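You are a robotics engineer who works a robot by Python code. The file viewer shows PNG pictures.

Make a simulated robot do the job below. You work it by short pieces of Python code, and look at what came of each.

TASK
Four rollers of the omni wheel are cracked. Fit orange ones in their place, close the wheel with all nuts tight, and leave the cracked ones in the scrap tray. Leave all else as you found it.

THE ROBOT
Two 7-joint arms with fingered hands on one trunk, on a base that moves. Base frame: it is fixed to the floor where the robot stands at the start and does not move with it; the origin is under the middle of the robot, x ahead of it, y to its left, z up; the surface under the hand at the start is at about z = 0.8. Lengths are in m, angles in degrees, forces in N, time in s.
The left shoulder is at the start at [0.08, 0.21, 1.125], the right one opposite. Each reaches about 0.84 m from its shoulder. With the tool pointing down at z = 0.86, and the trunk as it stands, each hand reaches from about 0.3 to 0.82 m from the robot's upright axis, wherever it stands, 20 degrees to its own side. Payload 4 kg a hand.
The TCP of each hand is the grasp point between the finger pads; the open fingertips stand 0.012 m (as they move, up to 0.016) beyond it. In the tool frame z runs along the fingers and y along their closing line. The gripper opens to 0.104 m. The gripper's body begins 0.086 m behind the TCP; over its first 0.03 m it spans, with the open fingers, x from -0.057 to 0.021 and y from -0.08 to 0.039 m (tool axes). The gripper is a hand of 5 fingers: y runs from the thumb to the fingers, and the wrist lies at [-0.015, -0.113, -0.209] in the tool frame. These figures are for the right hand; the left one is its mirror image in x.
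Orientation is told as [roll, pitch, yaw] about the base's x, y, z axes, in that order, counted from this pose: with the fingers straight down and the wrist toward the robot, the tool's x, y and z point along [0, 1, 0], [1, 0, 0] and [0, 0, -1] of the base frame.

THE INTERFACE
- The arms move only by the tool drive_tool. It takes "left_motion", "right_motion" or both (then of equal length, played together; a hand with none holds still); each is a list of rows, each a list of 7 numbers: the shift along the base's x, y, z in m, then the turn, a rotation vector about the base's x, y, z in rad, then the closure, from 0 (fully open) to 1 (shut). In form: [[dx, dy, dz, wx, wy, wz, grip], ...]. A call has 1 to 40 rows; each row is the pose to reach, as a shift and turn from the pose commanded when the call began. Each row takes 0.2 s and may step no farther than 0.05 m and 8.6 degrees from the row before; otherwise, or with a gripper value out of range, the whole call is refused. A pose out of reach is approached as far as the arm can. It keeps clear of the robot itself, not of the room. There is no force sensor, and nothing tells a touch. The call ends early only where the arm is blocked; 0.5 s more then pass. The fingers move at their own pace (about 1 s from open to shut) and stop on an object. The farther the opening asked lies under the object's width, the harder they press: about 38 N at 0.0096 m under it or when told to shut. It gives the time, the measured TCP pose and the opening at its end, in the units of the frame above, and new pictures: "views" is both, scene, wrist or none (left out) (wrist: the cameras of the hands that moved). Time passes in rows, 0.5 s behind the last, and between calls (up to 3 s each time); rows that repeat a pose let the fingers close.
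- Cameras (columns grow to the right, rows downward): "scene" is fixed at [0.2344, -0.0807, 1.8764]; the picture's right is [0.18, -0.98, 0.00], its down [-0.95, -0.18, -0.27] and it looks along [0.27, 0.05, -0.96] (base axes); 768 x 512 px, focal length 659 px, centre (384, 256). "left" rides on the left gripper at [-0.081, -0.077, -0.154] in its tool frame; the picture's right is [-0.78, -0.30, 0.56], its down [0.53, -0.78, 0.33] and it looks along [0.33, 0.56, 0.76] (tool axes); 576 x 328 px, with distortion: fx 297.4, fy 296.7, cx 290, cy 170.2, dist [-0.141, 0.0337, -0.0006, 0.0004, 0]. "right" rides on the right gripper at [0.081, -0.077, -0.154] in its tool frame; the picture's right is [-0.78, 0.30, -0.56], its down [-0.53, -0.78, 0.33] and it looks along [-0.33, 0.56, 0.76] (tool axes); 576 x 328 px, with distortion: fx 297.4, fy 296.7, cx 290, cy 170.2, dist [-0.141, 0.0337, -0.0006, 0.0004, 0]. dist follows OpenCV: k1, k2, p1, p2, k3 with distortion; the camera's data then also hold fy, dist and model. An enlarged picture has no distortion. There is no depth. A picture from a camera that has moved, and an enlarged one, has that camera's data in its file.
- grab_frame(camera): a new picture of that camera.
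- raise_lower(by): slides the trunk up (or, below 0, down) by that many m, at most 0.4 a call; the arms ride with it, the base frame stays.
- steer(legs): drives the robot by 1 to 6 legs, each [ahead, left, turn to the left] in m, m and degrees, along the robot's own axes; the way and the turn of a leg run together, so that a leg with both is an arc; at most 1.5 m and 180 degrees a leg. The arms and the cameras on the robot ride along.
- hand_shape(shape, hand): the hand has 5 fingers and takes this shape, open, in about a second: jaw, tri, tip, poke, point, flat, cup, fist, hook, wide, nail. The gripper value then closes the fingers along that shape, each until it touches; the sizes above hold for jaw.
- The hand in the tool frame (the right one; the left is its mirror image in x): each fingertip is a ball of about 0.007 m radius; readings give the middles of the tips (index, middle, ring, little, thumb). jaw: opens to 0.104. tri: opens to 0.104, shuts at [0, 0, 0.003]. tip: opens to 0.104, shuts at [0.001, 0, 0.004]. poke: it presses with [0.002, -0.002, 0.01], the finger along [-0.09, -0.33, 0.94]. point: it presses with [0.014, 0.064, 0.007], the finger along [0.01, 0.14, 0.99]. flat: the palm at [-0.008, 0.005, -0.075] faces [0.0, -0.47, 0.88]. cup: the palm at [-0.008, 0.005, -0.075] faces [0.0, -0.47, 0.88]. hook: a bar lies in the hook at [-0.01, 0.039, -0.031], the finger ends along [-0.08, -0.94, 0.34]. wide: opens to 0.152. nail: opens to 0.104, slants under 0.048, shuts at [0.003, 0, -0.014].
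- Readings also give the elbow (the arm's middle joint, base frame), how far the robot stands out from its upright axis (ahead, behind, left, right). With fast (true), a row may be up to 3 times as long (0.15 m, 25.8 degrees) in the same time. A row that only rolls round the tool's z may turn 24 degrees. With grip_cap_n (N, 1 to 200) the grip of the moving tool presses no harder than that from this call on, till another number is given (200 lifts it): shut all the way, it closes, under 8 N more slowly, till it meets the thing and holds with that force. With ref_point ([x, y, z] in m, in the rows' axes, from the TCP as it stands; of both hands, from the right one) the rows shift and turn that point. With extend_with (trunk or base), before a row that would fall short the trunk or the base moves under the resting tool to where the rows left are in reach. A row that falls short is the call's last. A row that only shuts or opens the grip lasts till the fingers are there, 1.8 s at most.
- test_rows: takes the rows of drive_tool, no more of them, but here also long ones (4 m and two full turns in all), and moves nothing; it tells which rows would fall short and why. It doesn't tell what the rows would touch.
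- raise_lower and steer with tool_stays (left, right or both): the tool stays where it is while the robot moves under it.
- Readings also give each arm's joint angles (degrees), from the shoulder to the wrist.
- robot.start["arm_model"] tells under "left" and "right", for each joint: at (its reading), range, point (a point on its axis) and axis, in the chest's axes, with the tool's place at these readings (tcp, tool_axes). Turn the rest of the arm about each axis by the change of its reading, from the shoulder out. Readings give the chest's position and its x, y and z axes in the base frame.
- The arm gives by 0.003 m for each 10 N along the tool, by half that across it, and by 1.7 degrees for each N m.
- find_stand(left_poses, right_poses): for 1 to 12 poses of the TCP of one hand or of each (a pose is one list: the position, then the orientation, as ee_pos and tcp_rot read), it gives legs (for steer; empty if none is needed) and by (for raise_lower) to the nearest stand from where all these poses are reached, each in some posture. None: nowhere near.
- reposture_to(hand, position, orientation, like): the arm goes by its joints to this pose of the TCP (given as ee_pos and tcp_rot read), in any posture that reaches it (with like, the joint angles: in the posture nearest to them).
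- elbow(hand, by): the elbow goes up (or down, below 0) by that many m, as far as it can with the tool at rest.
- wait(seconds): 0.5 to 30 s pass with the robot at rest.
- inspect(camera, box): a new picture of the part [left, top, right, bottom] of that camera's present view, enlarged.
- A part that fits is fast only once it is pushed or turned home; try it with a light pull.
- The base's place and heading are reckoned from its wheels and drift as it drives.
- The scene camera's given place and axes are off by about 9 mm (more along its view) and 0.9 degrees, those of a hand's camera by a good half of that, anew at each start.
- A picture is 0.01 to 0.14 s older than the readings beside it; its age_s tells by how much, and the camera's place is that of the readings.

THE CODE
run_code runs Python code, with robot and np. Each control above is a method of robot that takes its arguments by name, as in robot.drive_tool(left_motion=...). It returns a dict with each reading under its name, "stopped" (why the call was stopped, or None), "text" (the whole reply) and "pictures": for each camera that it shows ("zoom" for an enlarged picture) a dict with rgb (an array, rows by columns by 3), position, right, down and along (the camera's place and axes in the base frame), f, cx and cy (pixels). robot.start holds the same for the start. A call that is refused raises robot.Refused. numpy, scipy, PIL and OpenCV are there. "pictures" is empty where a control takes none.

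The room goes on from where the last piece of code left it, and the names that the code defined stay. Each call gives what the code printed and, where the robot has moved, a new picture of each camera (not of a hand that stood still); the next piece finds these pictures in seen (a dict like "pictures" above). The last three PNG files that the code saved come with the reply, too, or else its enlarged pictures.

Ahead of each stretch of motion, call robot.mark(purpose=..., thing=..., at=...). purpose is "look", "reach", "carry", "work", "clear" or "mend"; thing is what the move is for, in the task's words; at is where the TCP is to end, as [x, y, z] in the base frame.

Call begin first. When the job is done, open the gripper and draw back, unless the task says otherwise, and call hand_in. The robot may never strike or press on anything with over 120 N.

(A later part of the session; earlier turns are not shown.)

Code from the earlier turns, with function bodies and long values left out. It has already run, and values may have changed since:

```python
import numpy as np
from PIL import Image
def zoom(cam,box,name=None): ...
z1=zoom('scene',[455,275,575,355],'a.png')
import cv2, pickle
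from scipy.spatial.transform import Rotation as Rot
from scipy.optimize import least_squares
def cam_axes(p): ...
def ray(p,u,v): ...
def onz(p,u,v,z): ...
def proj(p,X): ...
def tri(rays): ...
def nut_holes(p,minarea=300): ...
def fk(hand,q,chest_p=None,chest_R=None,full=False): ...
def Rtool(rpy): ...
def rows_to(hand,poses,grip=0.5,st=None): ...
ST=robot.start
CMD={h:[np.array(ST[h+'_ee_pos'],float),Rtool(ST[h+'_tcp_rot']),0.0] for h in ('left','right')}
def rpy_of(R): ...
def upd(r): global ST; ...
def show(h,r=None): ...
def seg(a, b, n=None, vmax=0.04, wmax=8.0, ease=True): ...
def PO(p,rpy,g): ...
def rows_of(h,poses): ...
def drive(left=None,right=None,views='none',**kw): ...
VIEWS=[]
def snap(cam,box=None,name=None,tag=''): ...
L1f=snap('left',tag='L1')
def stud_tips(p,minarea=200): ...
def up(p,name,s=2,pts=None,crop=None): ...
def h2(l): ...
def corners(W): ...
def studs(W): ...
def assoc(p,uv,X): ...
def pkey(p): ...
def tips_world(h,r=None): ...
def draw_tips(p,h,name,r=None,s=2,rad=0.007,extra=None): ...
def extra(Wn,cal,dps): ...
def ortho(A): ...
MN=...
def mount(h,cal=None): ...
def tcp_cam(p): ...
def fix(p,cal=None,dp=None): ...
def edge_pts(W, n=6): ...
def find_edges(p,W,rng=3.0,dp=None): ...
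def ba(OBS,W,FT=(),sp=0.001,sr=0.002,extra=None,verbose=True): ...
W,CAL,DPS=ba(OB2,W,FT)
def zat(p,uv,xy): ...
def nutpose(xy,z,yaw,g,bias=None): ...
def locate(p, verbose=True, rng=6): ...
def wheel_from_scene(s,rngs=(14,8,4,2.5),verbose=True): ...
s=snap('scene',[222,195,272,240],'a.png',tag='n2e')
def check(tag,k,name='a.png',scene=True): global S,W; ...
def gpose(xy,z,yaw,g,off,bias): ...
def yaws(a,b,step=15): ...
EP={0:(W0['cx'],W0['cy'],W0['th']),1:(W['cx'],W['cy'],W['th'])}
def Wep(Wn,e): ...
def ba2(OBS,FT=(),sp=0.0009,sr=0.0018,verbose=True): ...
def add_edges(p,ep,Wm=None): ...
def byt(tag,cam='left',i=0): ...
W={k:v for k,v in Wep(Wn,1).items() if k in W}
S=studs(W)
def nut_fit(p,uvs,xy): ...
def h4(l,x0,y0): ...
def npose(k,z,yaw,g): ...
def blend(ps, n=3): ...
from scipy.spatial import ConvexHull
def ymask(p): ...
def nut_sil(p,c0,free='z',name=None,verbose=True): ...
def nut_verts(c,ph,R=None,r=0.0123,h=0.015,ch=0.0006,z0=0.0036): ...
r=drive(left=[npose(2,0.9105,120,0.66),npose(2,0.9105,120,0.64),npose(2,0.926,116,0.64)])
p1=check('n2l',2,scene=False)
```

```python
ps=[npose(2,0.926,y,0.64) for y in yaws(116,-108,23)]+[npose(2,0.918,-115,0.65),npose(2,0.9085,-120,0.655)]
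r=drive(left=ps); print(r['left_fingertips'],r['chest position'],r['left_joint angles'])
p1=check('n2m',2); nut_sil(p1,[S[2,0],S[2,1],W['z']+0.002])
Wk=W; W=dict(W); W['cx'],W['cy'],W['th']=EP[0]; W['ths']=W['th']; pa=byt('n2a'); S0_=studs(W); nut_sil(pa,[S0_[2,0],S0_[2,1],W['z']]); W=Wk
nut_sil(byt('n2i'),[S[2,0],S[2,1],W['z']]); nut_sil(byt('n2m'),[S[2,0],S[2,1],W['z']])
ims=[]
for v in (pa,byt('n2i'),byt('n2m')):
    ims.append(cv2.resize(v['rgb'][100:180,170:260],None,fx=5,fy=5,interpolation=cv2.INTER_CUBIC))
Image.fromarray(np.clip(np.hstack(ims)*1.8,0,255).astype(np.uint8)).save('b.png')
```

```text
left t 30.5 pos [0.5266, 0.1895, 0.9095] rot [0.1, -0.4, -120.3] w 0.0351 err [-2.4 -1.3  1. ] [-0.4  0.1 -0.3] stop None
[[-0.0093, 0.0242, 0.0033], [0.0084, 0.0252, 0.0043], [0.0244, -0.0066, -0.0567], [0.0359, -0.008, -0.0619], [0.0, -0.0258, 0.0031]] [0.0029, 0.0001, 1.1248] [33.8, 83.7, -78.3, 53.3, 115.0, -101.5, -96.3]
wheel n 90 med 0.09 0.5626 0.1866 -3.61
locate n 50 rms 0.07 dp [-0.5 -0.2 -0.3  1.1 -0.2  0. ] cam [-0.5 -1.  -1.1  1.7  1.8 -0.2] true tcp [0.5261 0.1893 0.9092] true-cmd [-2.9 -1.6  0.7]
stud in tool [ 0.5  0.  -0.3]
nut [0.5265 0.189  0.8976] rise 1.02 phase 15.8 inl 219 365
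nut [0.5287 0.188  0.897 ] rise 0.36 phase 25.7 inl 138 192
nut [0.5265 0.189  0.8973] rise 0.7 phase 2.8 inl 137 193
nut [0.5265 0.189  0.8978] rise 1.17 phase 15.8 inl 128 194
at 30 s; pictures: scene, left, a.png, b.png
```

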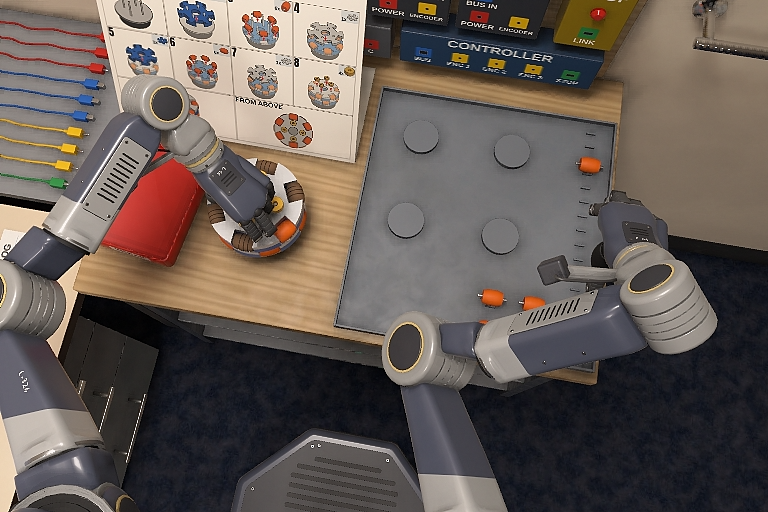

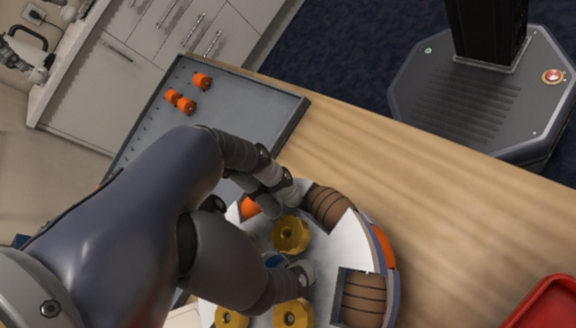

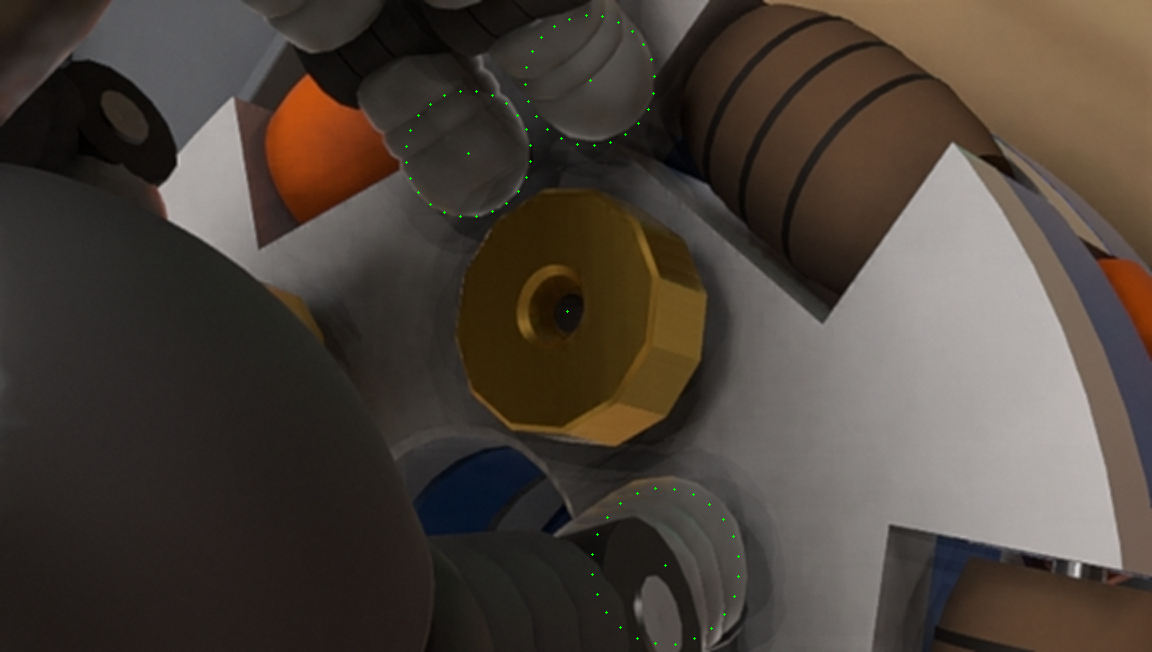

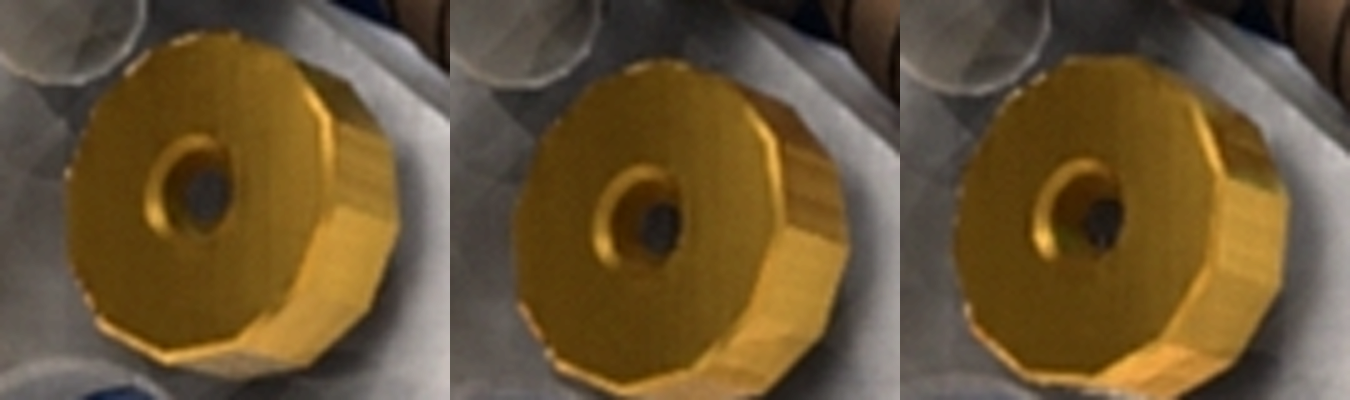

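```python
import time
OFF=(-0.0004,0.0007); BI=np.array([0.0019,0.0015,0.0])
def stroke_off(k,z,y0=-120,y1=120,pull=0.003,step=19):
    c=CMD['left']; ys=yaws(y0,y1,step); n=len(ys)
    ps=[[c[0],c[1],1.0]]+[npose(k,z+0.0006*(i+1)/n+pull*max(0,(i+1-(n-4))/4),y,1.0) for i,y in enumerate(ys)]
    return drive(left=ps)
def swing_back(k,z,y0=120,y1=-120,g=0.65,step=23):
    c=CMD['left']
    ps=[[c[0],c[1],g]]+[npose(k,z,y,g) for y in yaws(y0,y1,step)]
    return drive(left=ps)
def rise(k,tag,name=None):
    p=snap('left',[215,150,445,328],tag=tag); dp=locate(p,False)
    print('stud in tool',(p['Rt'].T@(S[k]-p['tcp']-dp[:3])*1000).round(1),end=' ')
    p1=snap('left',[235,185,345,285],name,tag=tag); return nut_sil(p1,[S[k,0],S[k,1],W['z']+0.002])
r=stroke_off(2,0.9085); rise(2,'n2n','a.png')
```

```text
left t 34.4 pos [0.527, 0.1888, 0.9103] rot [-0.2, -0.2, 120.2] w 0.0154 err [-1.4 -0.9 -1.8] [ 0.3 -0.1  0.2] stop None
stud in tool [0.5 0.2 1.6] nut [0.5265 0.189  0.8994] rise 2.74 phase 9.0 inl 182 381
at 34 s; pictures: scene, left, a.png
```

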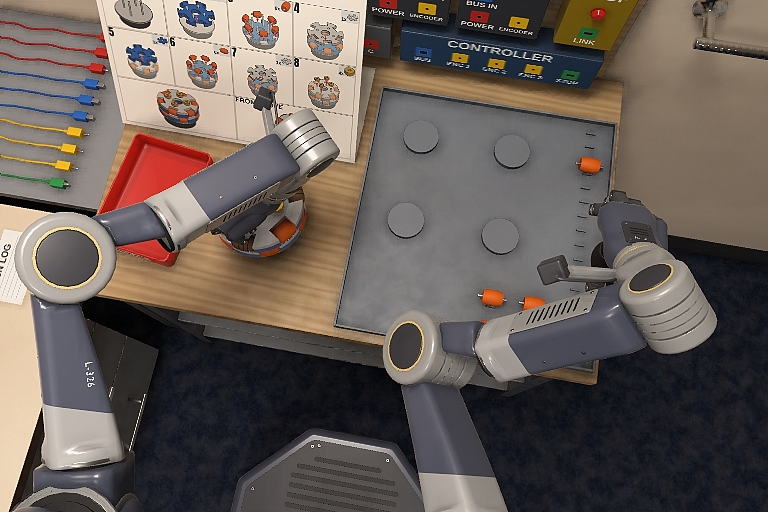

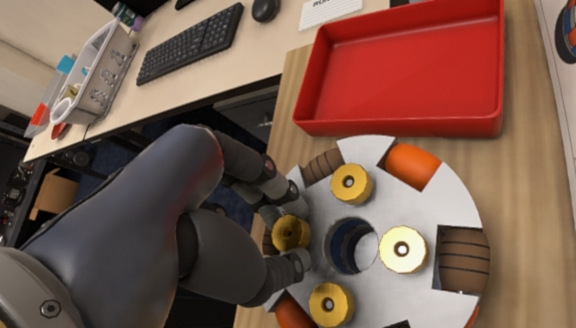

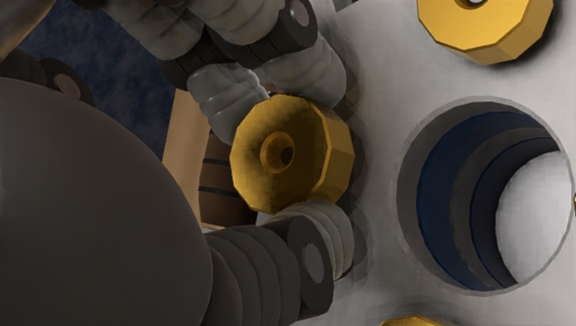

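```python
nst=3; last=2.74
for it in range(3):
    z=0.9075+0.00066*nst
    r=swing_back(2,z); r=stroke_off(2,z); nst+=1
    c,ph=rise(2,'n2_%d'%nst,'a.png'); rs=(c[2]-W['z'])*1000; ez=(ST['left_ee_pos'][2]-CMD['left'][0][2])*1000
    if rs-last>1.6 or ez>0 or r['stopped']: break
    last=rs
print(nst,rs,ez)
s=snap('scene',[195,150,323,262],tag='x'); wheel_from_scene(s,(5,3,2));
```

```text
Traceback (most recent call last):
  File "code35", line 5, in <module>
    r=swing_back(2,z); r=stroke_off(2,z); nst+=1
  File "code34", line 11, in swing_back
    return drive(left=ps)
  File "code8", line 32, in drive
    r=upd(robot.drive_tool(views=views,**a,**kw))
          ~~~~~~~~~~~~~~~~^^^^^^^^^^^^^^^^^^^^^^
Refused: row 2 steps farther than a row can; nothing moved
at 34 s; pictures: scene
```

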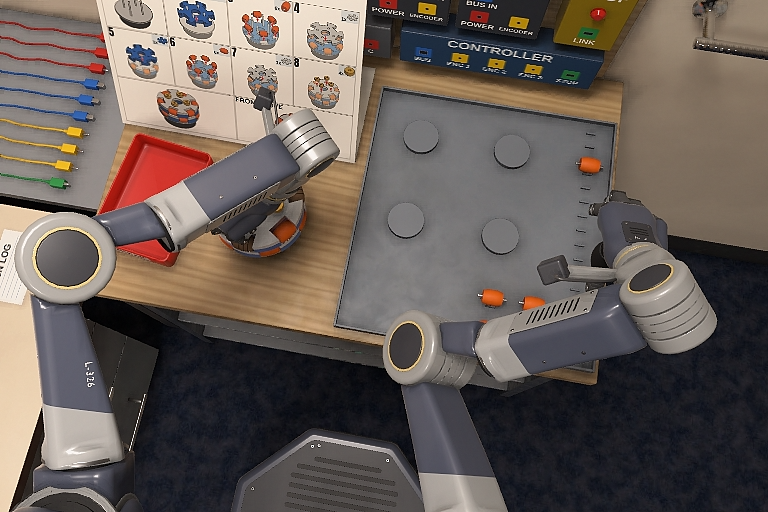

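```python
def swing_back(k,z,y0=120,y1=-120,g=0.65,step=23):
    c=CMD['left']; d=c[0]-npose(k,z,y0,g)[0]; ys=yaws(y0,y1,step); n=max(1,min(len(ys),int(np.ceil(np.linalg.norm(d)/0.0006))))
    ps=[[c[0],c[1],g]]
    for i,y in enumerate(ys):
        q=npose(k,z,y,g); q[0]=q[0]+d*max(0,1-(i+1)/n); ps.append(q)
    return drive(left=ps)
for it in range(3):
    z=0.9070+0.00066*nst
    r=swing_back(2,z); r=stroke_off(2,z); nst+=1
    c,ph=rise(2,'n2_%d'%nst,'a.png'); rs=(c[2]-W['z'])*1000; ez=(ST['left_ee_pos'][2]-CMD['left'][0][2])*1000
    if rs-last>1.6 or ez>0 or r['stopped']: break
    last=rs
print(nst,rs,ez)
s=snap('scene',[195,150,323,262],tag='x'); wheel_from_scene(s,(5,3,2));
```

```text
left t 38.7 pos [0.5286, 0.1886, 0.9109] rot [0.1, -0.6, -120.0] w 0.0356 err [-0.5 -2.3  1.9] [-0.6  0.2  0. ] stop None
left t 43.1 pos [0.5249, 0.1868, 0.9118] rot [0.3, -0.5, 119.8] w 0.0165 err [-3.5 -2.9 -0.8] [ 0.3  0.5 -0.2] stop None
stud in tool [-1.7  0.3  2.1] nut [0.5265 0.189  0.8999] rise 3.27 phase 24.6 inl 154 382
left t 47.3 pos [0.5273, 0.189, 0.9106] rot [0.0, -0.2, -119.8] w 0.0374 err [-1.8 -1.9  1. ] [-0.2  0.1  0.2] stop None
left t 51.6 pos [0.5265, 0.1883, 0.9117] rot [-0.2, 0.0, 119.8] w 0.0169 err [-1.9 -1.4 -1.5] [ 0.1 -0.2 -0.2] stop None
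stud in tool [-0.7  0.6  2.2] nut [0.5265 0.189  0.9006] rise 3.97 phase 16.3 inl 183 373
left t 55.7 pos [0.5275, 0.1888, 0.9111] rot [0.3, -0.3, -120.2] w 0.0358 err [-1.6 -2.1  0.8] [-0.4 -0.1 -0.2] stop None
left t 60.1 pos [0.526, 0.1898, 0.9132] rot [-0.5, -0.1, 120.1] w 0.0174 err [-2.4  0.1 -0.7] [ 0.3 -0.4  0.1] stop None
stud in tool [-0.1  0.4  2.8] nut [0.5265 0.189  0.9013] rise 4.64 phase 10.2 inl 190 367
6 4.644548091939926 -0.7000000000000339
wheel n 20 med 0.13 0.5625 0.1866 -3.58
at 60 s; pictures: scene, a.png
```

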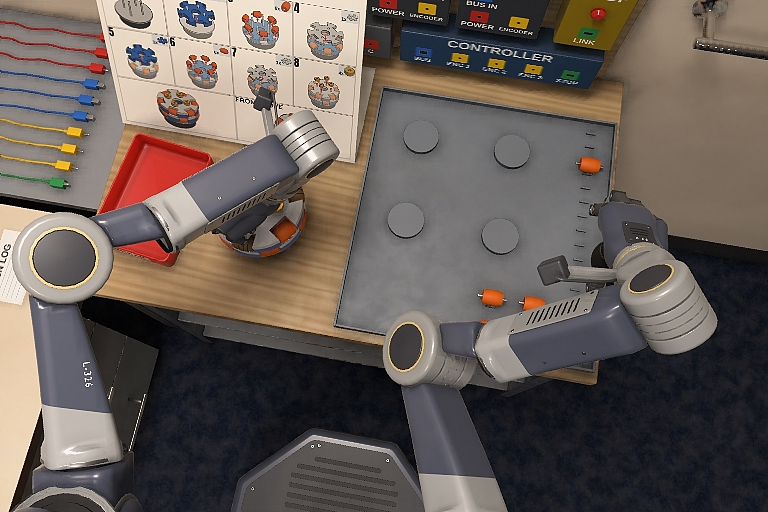

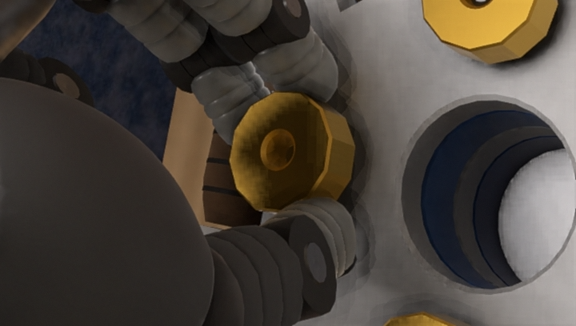

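```python
t0=time.time(); last=rs
for it in range(4):
    z=0.9070+0.00066*nst
    r=swing_back(2,z); r=stroke_off(2,z,pull=0.0035); nst+=1
    c,ph=rise(2,'n2_%d'%nst,'a.png'); rs=(c[2]-W['z'])*1000; ez=(ST['left_ee_pos'][2]-CMD['left'][0][2])*1000
    if rs-last>1.4 or rs-last<0.3 or r['stopped']: break
    last=rs
print(nst,rs,ez,time.time()-t0)
s=snap('scene',[195,150,323,262],tag='x'); wheel_from_scene(s,(5,3,2));
```

```text
left t 64.3 pos [0.5261, 0.1883, 0.9119] rot [-0.4, -0.3, -120.1] w 0.0369 err [-3.  -2.6  0.9] [-0.1  0.5 -0.1] stop None
left t 68.5 pos [0.5269, 0.1889, 0.9169] rot [-0.1, -0.4, 120.0] w 0.018 err [-1.5 -0.8  1.8] [ 0.4  0.1 -0. ] stop None
stud in tool [-0.3  1.   5.4] nut [0.5265 0.189  0.9029] rise 6.3 phase 8.8 inl 148 369
7 6.301413042112292 1.8400000000000638 17.477322578430176
wheel n 17 med 0.06 0.5626 0.1866 -3.65
at 69 s; pictures: scene, a.png
```

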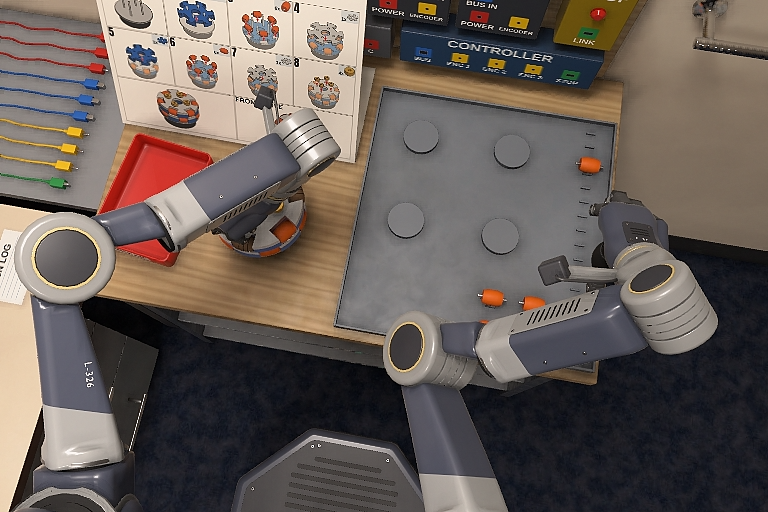

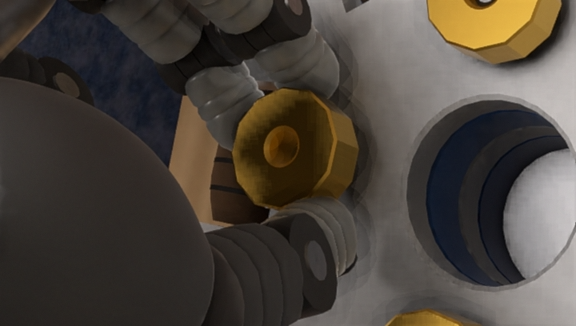

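```python
robot.mark(purpose='carry',thing='near nut to the parts tray',at=[0.45,-0.02,0.815])
z=CMD['left'][0][2]
r=drive(left=[npose(2,z+0.003,120,1.0),npose(2,z+0.008,120,1.0),npose(2,z+0.014,120,1.0)]); print(r['left_fingertips'])
p=snap('left',[215,150,445,328],tag='n2up'); dp=locate(p)
p1=snap('left',[235,185,345,285],'a.png',tag='n2up'); nut_sil(p1,[S[2,0],S[2,1],W['z']+0.019])
```

```text
left t 69.6 pos [0.5275, 0.1862, 0.9284] rot [0.0, -0.2, 120.1] w 0.018 err [-0.9 -3.5 -0.7] [0.2 0.1 0.1] stop None
[[-0.009, 0.0163, 0.0038], [0.0101, 0.0142, 0.0032], [0.0244, -0.0035, -0.065], [0.0368, -0.005, -0.071], [-0.0003, -0.0171, 0.0032]]
locate n 78 rms 0.11 dp [-0.1  1.   0.3  0.6  0.5 -4. ] cam [ 0.5  0.3  1.2  1.4  1.5 -3.6] true tcp [0.5274 0.1872 0.9287] true-cmd [-1.  -2.4 -0.3]
nut [0.5265 0.189  0.9155] rise 18.84 phase 13.2 inl 188 363
at 70 s; pictures: scene, left, a.png
```

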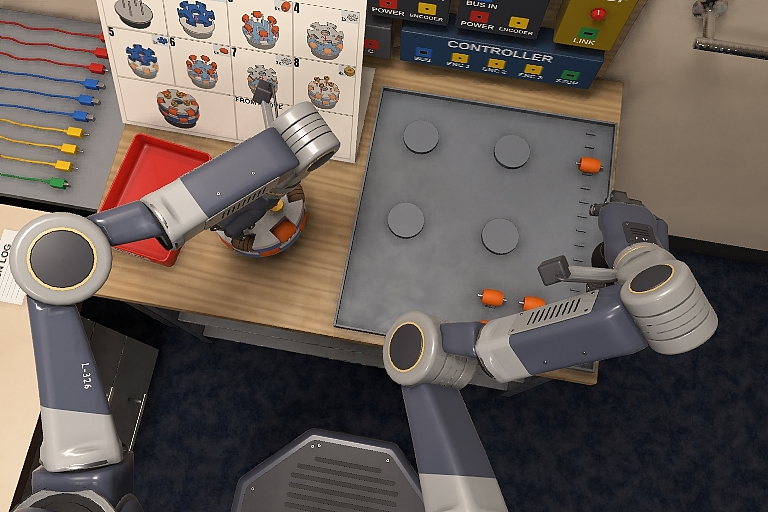

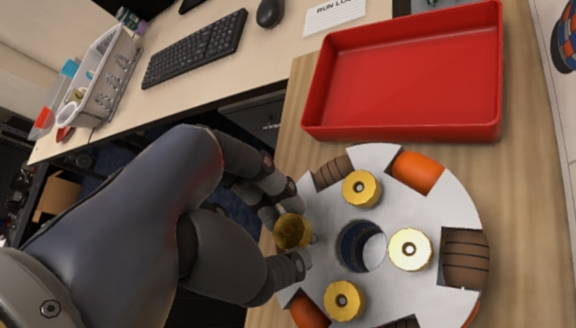

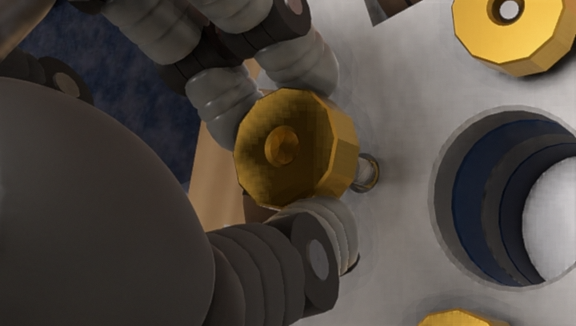

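```python
Sa=snap('scene',[325,185,485,345],'a.png',tag='tray')
up(L1f,'b.png',4,None,(240,0,540,140))
Ra=snap('right',[0,10,240,200],'c.png',tag='R2')
print(Sa['id'],Ra['id'])
```

```text
65 66
at 70 s; pictures: a.png, b.png, c.png
```

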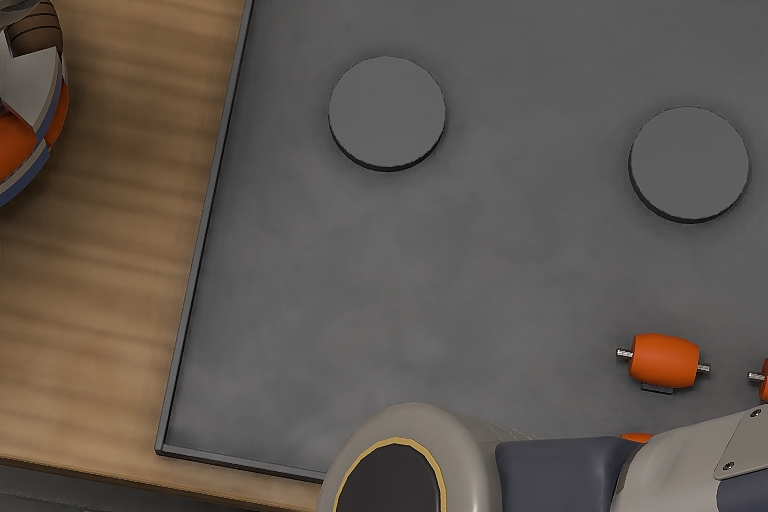

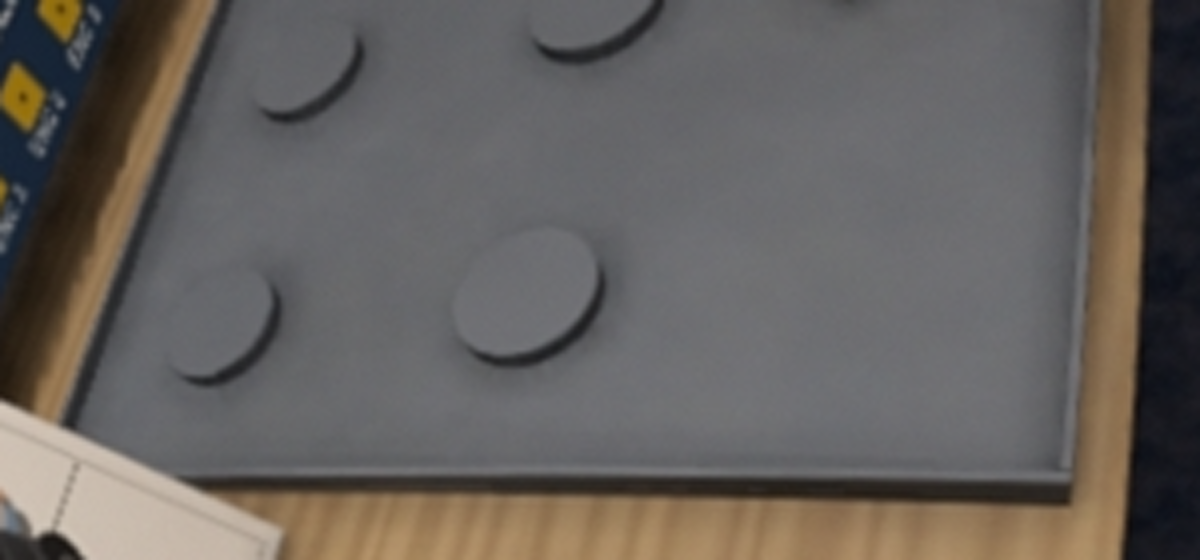

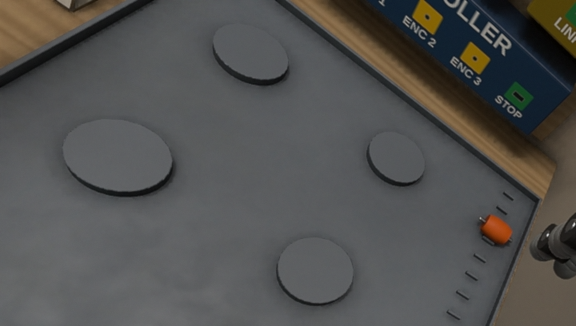

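```python
def T3(*obs):
    X,e=tri([ray(fix(p),*uv) for p,uv in obs]); return X.round(4),np.round(e,4)
l=lambda x,y:h4([(x,y)],240,0)[0]
print('pad1 top',T3((Sa,(387,111.5)),(L1f,l(527,290))),T3((Sa,(387,111.5)),(Ra,(117.5,154.5))))
print('pad2 top',T3((Sa,(689,162.5)),(Ra,(315,269))))
print('corner top',T3((Sa,(155,449)),(L1f,l(1071,478))))
print('corner bottom',T3((Sa,(156,455)),(L1f,l(1069,503))))
Xc=T3((Sa,(155,449)),(L1f,l(1071,478)))[0]; print(zat(L1f,l(1069,503),Xc[:2]))
Xp=T3((Sa,(387,111.5)),(L1f,l(527,290)))[0]
e=onz(fix(L1f),*l(555,341),Xp[2]); print(np.linalg.norm(e-Xp),zat(L1f,l(557,353),e[:2]))
e=onz(fix(Sa),387,166,Xp[2]); print(np.linalg.norm(e-Xp),zat(Sa,(387,171.5),e[:2]))
```

```text
pad1 top (array([ 0.6017, -0.05  ,  0.8156]), array([0.0003, 0.0003])) (array([ 0.6026, -0.0503,  0.8198]), array([0.0019, 0.0019]))
pad2 top (array([ 0.5944, -0.2078,  0.8398]), array([0.0017, 0.0017]))
corner top (array([0.4047, 0.0356, 0.8177]), array([0.0003, 0.0003]))
corner bottom (array([0.4046, 0.0361, 0.8023]), array([0.0006, 0.0006]))
(np.float64(0.8016), np.float64(0.0005))
0.03111352978412854 (np.float64(0.8088), np.float64(0.0017))
0.029788731190402394 (np.float64(0.8062), np.float64(0.0003))
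at 70 s; pictures: none, as the robot has not moved
```

```python
from scipy.interpolate import PchipInterpolator
def path(h,wps,vmax=0.04,wmax=8.3,start=None):
    # wps: list of (t in 0..1, pos, rpy, grip); smooth path from the present command
    c=start or CMD[h]; T=[0]+[w[0] for w in wps]
    e0=rpy_of(c[1]); Y=[np.r_[c[0],e0,c[2]]]+[np.r_[w[1],w[2],w[3]] for w in wps]
    if abs(Y[1][5]-Y[0][5])>300: print('yaw jump!')
    f=PchipInterpolator(T,np.array(Y),axis=0)
    for n in range(1,80):
        w=np.ones(n)
        if n>=4: w[0]=w[-1]=0.5
        s=np.r_[0,np.cumsum(w)/w.sum()]; V=f(np.clip(s,0,1)); ps=[PO(v[:3],v[3:6],v[6]) for v in V]
        if all(np.linalg.norm(b[0]-a[0])<=vmax and np.degrees(Rot.from_matrix(b[1]@a[1].T).magnitude())<=wmax for a,b in zip(ps,ps[1:])) and n>=len(wps): return ps[1:]
def trial(h,ps):
    r=robot.test_rows(**{h+'_motion':rows_of(h,ps)}); print(len(ps),r['text'].split('\n')[0][:400]); return r['text'].startswith('every')
SPOT=[(0.452,-0.012),(0.452,-0.068),(0.502,-0.012),(0.502,-0.068)]
FLOOR=0.807
def spose(xy,z,yaw,g): return gpose(xy,z,yaw,g,OFF,BI)
tg=spose(SPOT[1],FLOOR+0.014+0.018,-100,1.0)
ps=path('left',[(0.15,(0.525,0.185,0.952),(0,0,87),1),(0.55,(0.49,0.11,0.955),(0,0,-5),1),(0.85,(0.458,-0.045,0.90),(0,0,-75),1),(1,tg[0],(0,0,-100),1)])
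trial('left',ps)
for q in ps[::3]:
    cam=q[0]+q[1]@MN['left'][0]; wr=q[0]+q[1]@np.array([0.015,-0.113,-0.209]); el=np.array(ST['right_elbow'])
    print(q[0].round(3),round(rpy_of(q[1])[2]),np.linalg.norm(cam-el).round(3),np.linalg.norm(wr-el).round(3))
```

```text
31 left hand would fall short: row 24 (row 24: the arm would meet the other arm; short by 0.015 m and 263.0 degrees; another posture of the arm reaches the last pose; with extend_with the robot looks for a place from which the rows are in reach)
[0.528 0.19  0.932] 116 0.392 0.304
[0.526 0.187 0.95 ] 94 0.351 0.275
[0.522 0.18  0.953] 72 0.301 0.254
[0.514 0.165 0.954] 49 0.248 0.248
[0.504 0.145 0.955] 26 0.202 0.257
[0.493 0.119 0.955] 3 0.176 0.273
[0.482 0.081 0.951] -21 0.163 0.278
[0.47  0.019 0.934] -46 0.139 0.25
[ 0.46  -0.035  0.909] -68 0.122 0.218
[ 0.456 -0.058  0.877] -87 0.13 0.207
[ 0.454 -0.066  0.839] -100 0.15 0.206
at 70 s; pictures: scene
```

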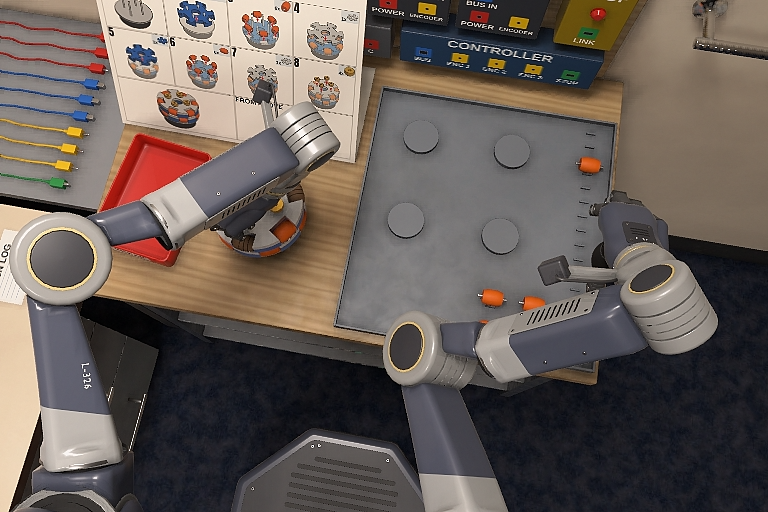

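```python
pr=path('right',[(1,(0.71,-0.36,0.99),(0,-12,0),0.0)],vmax=0.025)
n=len(ps); pr2=pr+[pr[-1]]*(n-len(pr))
r=robot.test_rows(left_motion=rows_of('left',ps),right_motion=rows_of('right',pr2)); print(r['text'][:600])
if r['text'].startswith('every'):
    r=drive(left=ps,right=pr); print(r['text'])
```

```text
left hand would fall short: row 24, 25, 26, 27, 28, 29, 30, 31 (row 24: the arm would meet the robot's body; short by 0.01 m and 176.0 degrees; another posture of the arm reaches the last pose; with extend_with the robot looks for a place from which the rows are in reach)
left fingertips at the last pose, as now bent (base frame): [[0.441, -0.082, 0.836], [0.46, -0.083, 0.837], [0.478, -0.068, 0.904], [0.49, -0.069, 0.91], [0.455, -0.051, 0.836]]
right fingertips at the last pose, as now bent (base frame): [[0.767, -0.355, 0.999], [0.768, -0.372, 0.998], [0.767, -0.389, 1.002], [0.761, -0.404,
at 70 s; pictures: scene
```

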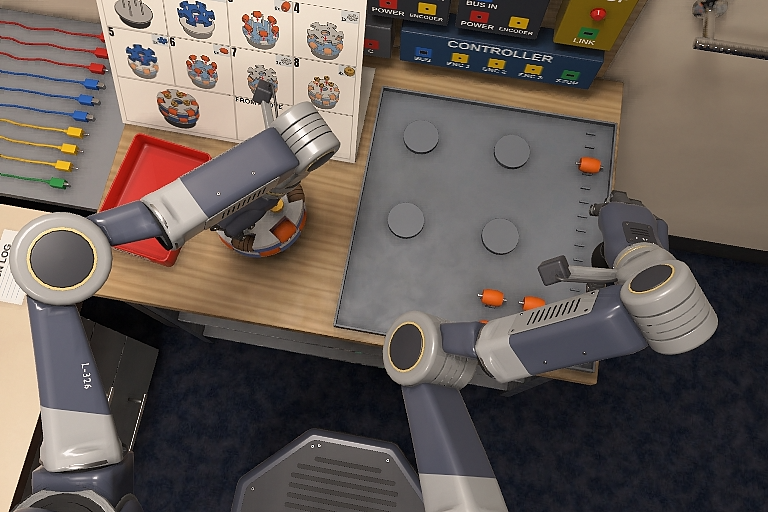

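```python
def rows_of(h,poses):
    P0,Rr,_=CMD[h]; out=[]; prev=np.zeros(3)
    for p,R,g in poses:
        v=Rot.from_matrix(R@Rr.T).as_rotvec(); a=np.linalg.norm(v)
        if a>1e-9:
            c=[v,v/a*(a-2*np.pi)]; v=min(c,key=lambda u:np.linalg.norm(u-prev))
        prev=v; out.append([float(x) for x in list(p-P0)+list(v)+[min(1,max(0,g))]])
    return out
trial('left',ps)
r=robot.test_rows(left_motion=rows_of('left',ps),right_motion=rows_of('right',pr2)); print(r['text'][:300])
```

```text
31 every row is in reach
every row is in reach
left fingertips at the last pose, as now bent (base frame): [[0.441, -0.082, 0.836], [0.46, -0.083, 0.837], [0.478, -0.068, 0.904], [0.49, -0.069, 0.91], [0.455, -0.051, 0.836]]
right fingertips at the last pose, as now bent (base frame): [[0.767, -0.355, 0.999], [0.768, -0.372
at 70 s; pictures: scene
```

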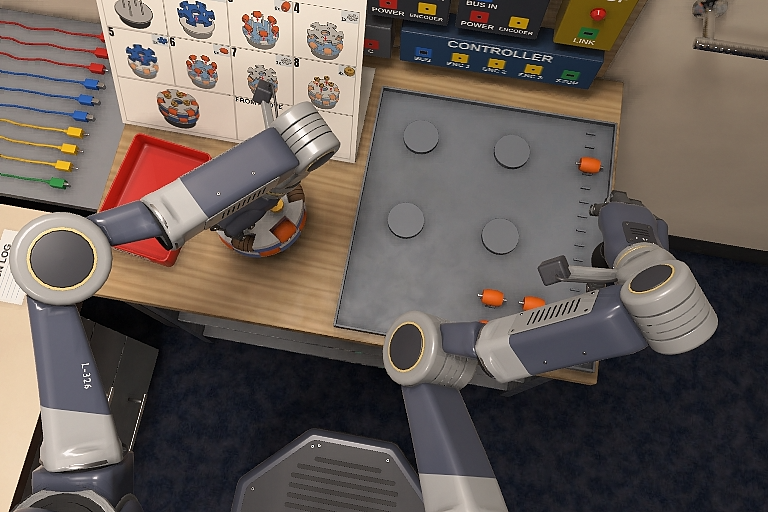

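```python
r=drive(left=ps,right=pr); print(r['text'])
Lt=snap('left',tag='t1'); Lz=snap('left',[235,185,345,285],'a.png',tag='t1')
Sz=snap('scene',[340,215,500,335],'b.png',tag='t1')
```

```text
left t 76.8 pos [0.4528, -0.0683, 0.8379] rot [0.2, -0.1, -99.8] w 0.0193 err [-1.6 -2.4 -1.1] [-0.1 -0.2  0.2] stop None
right t 76.8 pos [0.7093, -0.3632, 0.9905] rot [0.1, -12.1, 0.1] w 0.1038 err [-0.7 -3.2  0.5] [ 0.1 -0.1  0.1] stop None
time: 76.8
left_ee_pos: [0.4528, -0.0683, 0.8379]
left_tcp_rot: [0.2, -0.1, -99.8]
left_grip_width: 0.0193
left_shape: tri
left_fingertips: [[-0.009, 0.0163, 0.0038], [0.0095, 0.0142, 0.0049], [0.0244, -0.0035, -0.065], [0.0368, -0.005, -0.071], [-0.0005, -0.0168, 0.0022]]
left_joint angles: [16.8, 76.1, -87.7, 77.8, 101.3, -61.2, -45.9]
left_elbow: [0.3545, 0.3111, 1.0513]
right_ee_pos: [0.7093, -0.3632, 0.9905]
right_tcp_rot: [0.1, -12.1, 0.1]
right_grip_width: 0.1038
right_shape: jaw
right_fingertips: [[0.006, 0.0581, 0.003], [-0.0111, 0.0589, 0.0042], [-0.0279, 0.0594, 0.0004], [-0.0435, 0.057, -0.0188], [0.0004, -0.059, 0.0028]]
right_joint angles: [-4.6, 78.6, 55.5, 59.2, -26.9, -75.4, -42.8]
right_elbow: [0.3698, -0.1738, 1.0511]
left joints allow a turn about the tool's z of: [120.0, -110.0]
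right joints allow a turn about the tool's z of: [100.0, -50.0]
trunk travel left (down, up): [-0.496, 0.344]
robot x, y, heading: [0.0005, 0.0002, -0.1]
stands out: [0.781, 0.27, 0.379, 0.427]
chest position: [0.0036, -0.0002, 1.1227]
chest axes: [[1.0, 0.0, -0.0035], [0.0, 1.0, 0.0004], [0.0035, -0.0004, 1.0]]
at 77 s; pictures: scene, right, left, a.png, b.png
```

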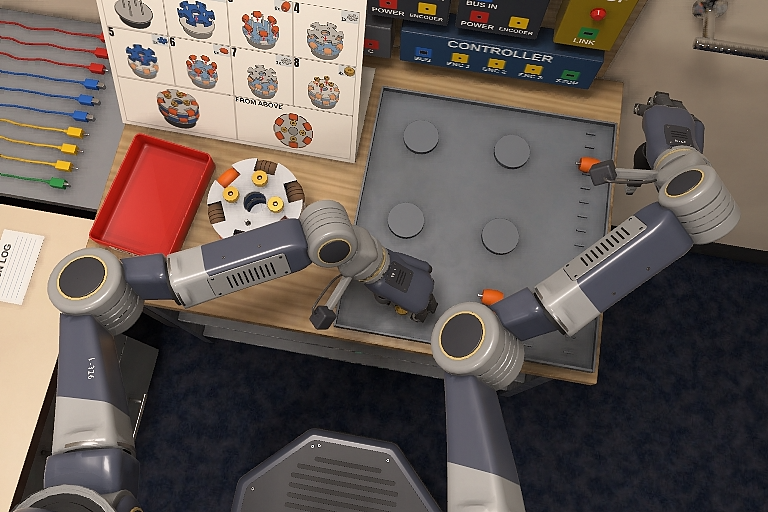

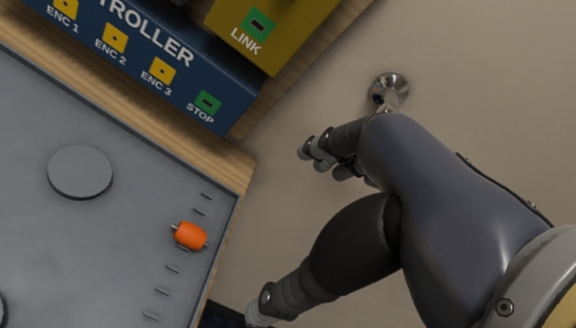

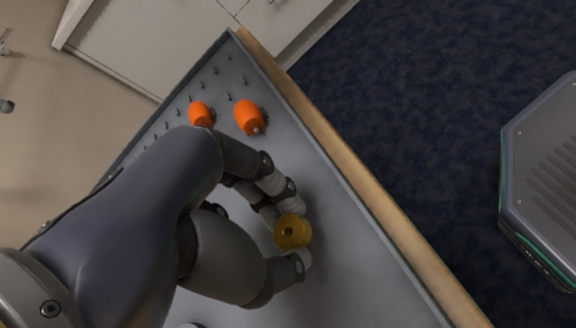

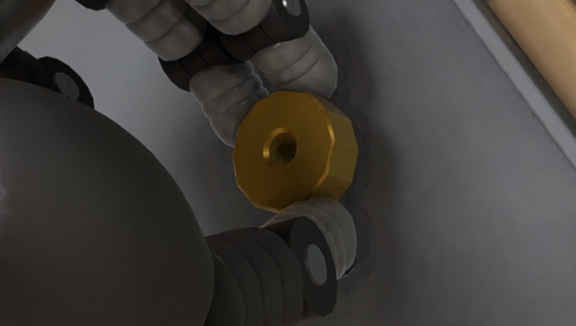

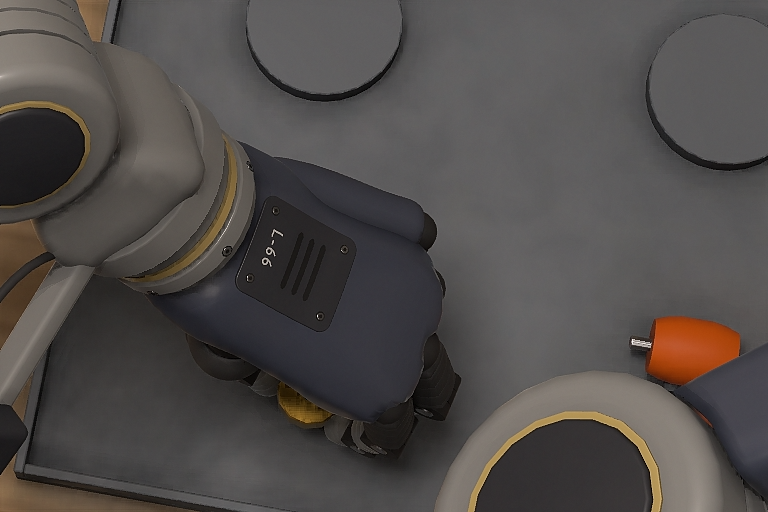

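```python
Lsp=snap('left',[175,75,285,140],'a.png',tag='t1')
z1['cam']='scene'; z1['tag']='spares0'; VIEWS.append(z1); z1['id']=len(VIEWS)-1
up(Lsp,'a.png',2); up(z1,'b.png',2)
R3=snap('right',[140,190,250,290],tag='R3'); up(R3,'c.png',2); R3f=snap('right',tag='R3')
```

```text
at 77 s; pictures: a.png, b.png, c.png
```

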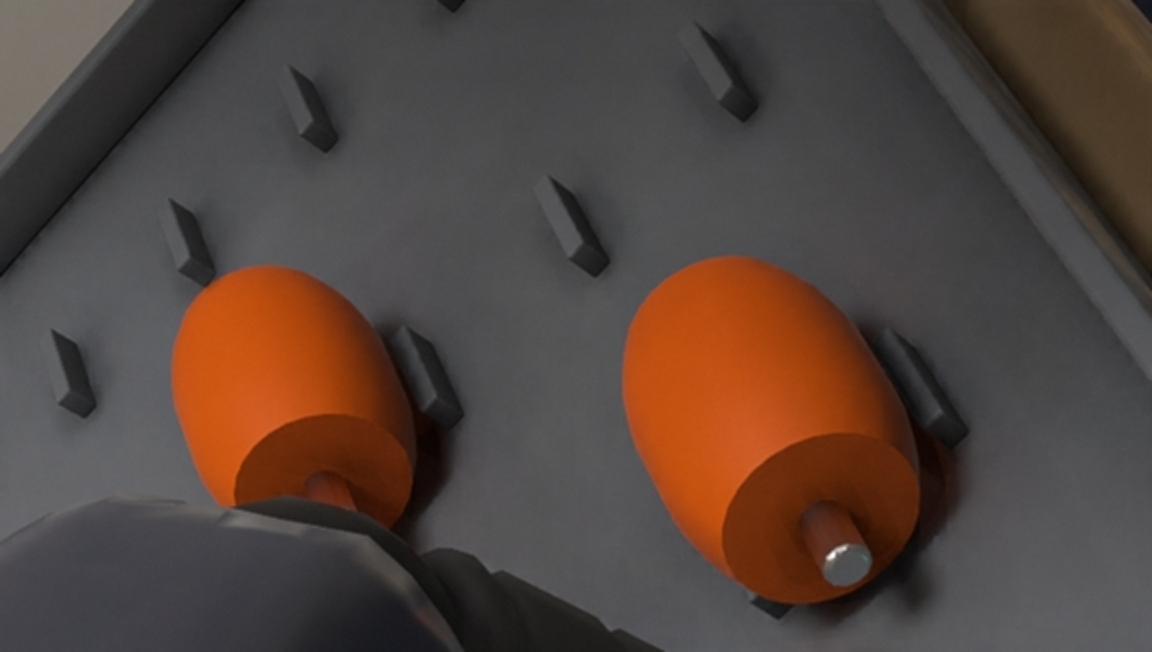

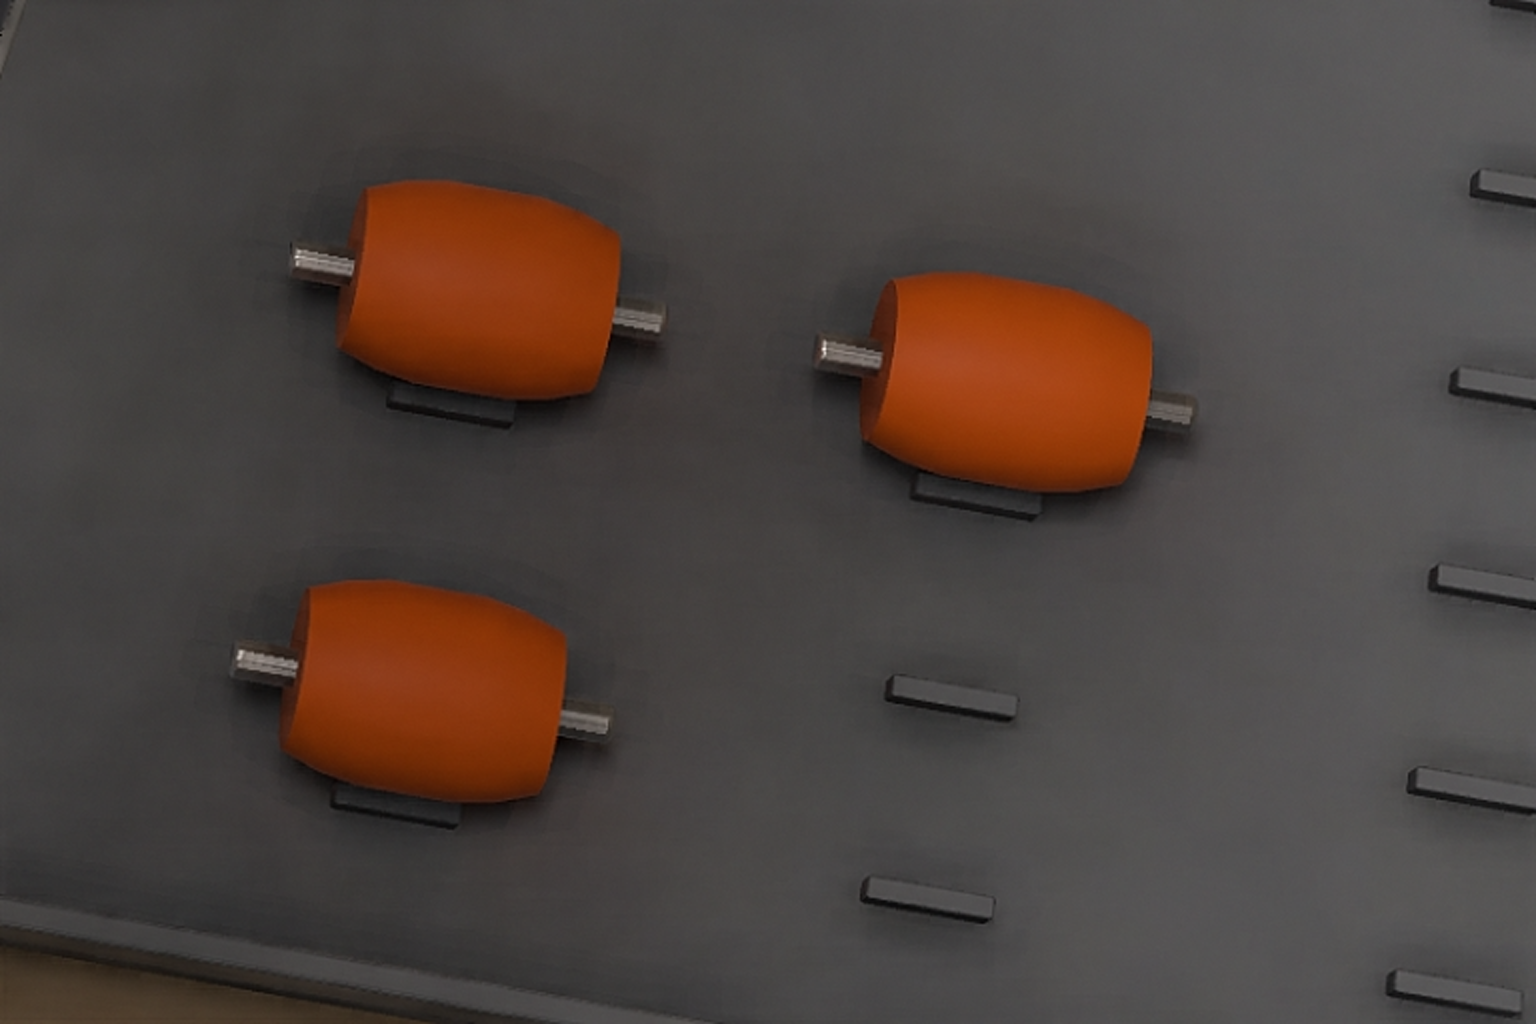

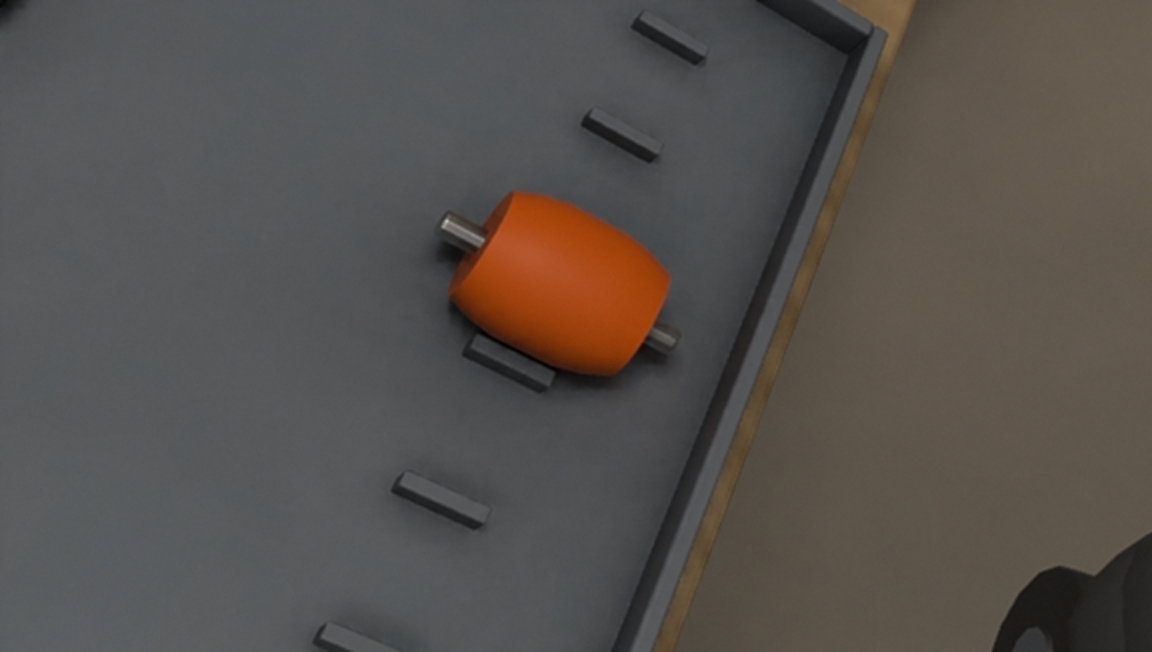

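```python
g=lambda x,y:h2([(x,y)])[0]
P,R=tcp_cam(Lsp); DPS[pkey(Lsp)]=np.r_[P-Lsp['tcp'],Rot.from_matrix(R@Lsp['Rt'].T).as_rotvec()]/2
print('pin end',T3((Lsp,g(846,565)),(z1,g(232,659))))
print('ridge foot',T3((Lsp,g(609,262)),(z1,g(884,700))),T3((Lsp,g(758,106)),(z1,g(860,901))),T3((Lsp,g(969,432)),(z1,g(331,807))))
print('ridge top',T3((Lsp,g(586,243)),(z1,g(891,693))),T3((Lsp,g(736,85)),(z1,g(867,894))))
```

```text
pin end (array([ 0.4426, -0.1855,  0.8178]), array([0.0015, 0.0015]))
ridge foot (array([ 0.454 , -0.2689,  0.8049]), array([0.0014, 0.0014])) (array([ 0.4281, -0.269 ,  0.8047]), array([0.0014, 0.0014])) (array([ 0.4285, -0.2018,  0.8046]), array([0.0014, 0.0014]))
ridge top (array([ 0.454 , -0.269 ,  0.8089]), array([0.0012, 0.0012])) (array([ 0.4281, -0.2691,  0.8088]), array([0.0011, 0.0011]))
at 77 s; pictures: none, as the robot has not moved
```

```python
FLOOR=0.8055
r=drive(left=[spose(SPOT[1],z,-100,1.0) for z in (0.829,0.823,0.8205,0.819)]); print(r['left_fingertips'],r['chest position'])
Lz2=snap('left',[235,185,345,285],'a.png',tag='t2')
def inhand(p,c0=(0.0003,0.001,0.014),name=None,verbose=True):
    # nut in the tool frame: base point and tilt
    t,A=mount(p['cam']); q=dict(p); q['position']=t; q['right'],q['down'],q['along']=A.T
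    F=np.diag([1,-1,-1.]); m=ymask(p)
    def V(x): return (nut_verts(np.zeros(3),x[2],Rot.from_rotvec([x[3],x[4],0]).as_matrix()))@F+np.array([x[0],c0[1]+x[5],x[1]])
    uv0=proj(q,V([c0[0],c0[2],0,0,0,0])); cen=uv0.mean(0); rad=np.linalg.norm(uv0-cen,axis=1).max()
    cs,_=cv2.findContours(m,cv2.RETR_EXTERNAL,cv2.CHAIN_APPROX_NONE); B=np.vstack([c[:,0] for c in cs if len(c)>60]).astype(float); B=B[np.linalg.norm(B-cen,axis=1)<rad*1.35]
    def f(x):
        H=ConvexHull(proj(q,V(x))).equations; return np.r_[(B@H[:,:2].T+H[:,2]).max(1)+0.2,x[3]/.03,x[4]/.03,(x[0]-c0[0])/0.0003]
    best=min((least_squares(f,[c0[0],c0[2],ph,0,0,0],loss='cauchy',f_scale=.7,x_scale=[.001,.001,5,.02,.02,.001]) for ph in (0,10,20)),key=lambda s:s.cost); x=best.x
    if verbose: print('in hand',np.round([x[0]*1e3,(c0[1]+x[5])*1e3,x[1]*1e3],1),'phase',round(x[2]%30,1),'tilt',np.degrees(x[3:5]).round(1),'inl',(abs(best.fun)<1).sum(),len(B))
    if name: up(p,name,2,proj(q,V(x)))
    return x
inhand(Lz); inhand(Lz2,name='a.png');
```

```text
left t 78.0 pos [0.4528, -0.067, 0.8192] rot [0.2, -0.1, -99.8] w 0.0186 err [-1.6 -1.1  0.2] [-0.1 -0.2  0.2] stop None
[[-0.0085, 0.0153, 0.0039], [0.0093, 0.014, 0.0026], [0.0244, -0.0035, -0.065], [0.0368, -0.005, -0.071], [-0.0011, -0.0166, 0.0026]] [0.0037, -0.0002, 1.1225]
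in hand [ 0.4  1.5 13.7] phase 10.1 tilt [1.9 1.5] inl 238 356
in hand [-0.6  0.6 12.5] phase 10.5 tilt [0.5 0.3] inl 263 363
at 78 s; pictures: scene, left, a.png
```

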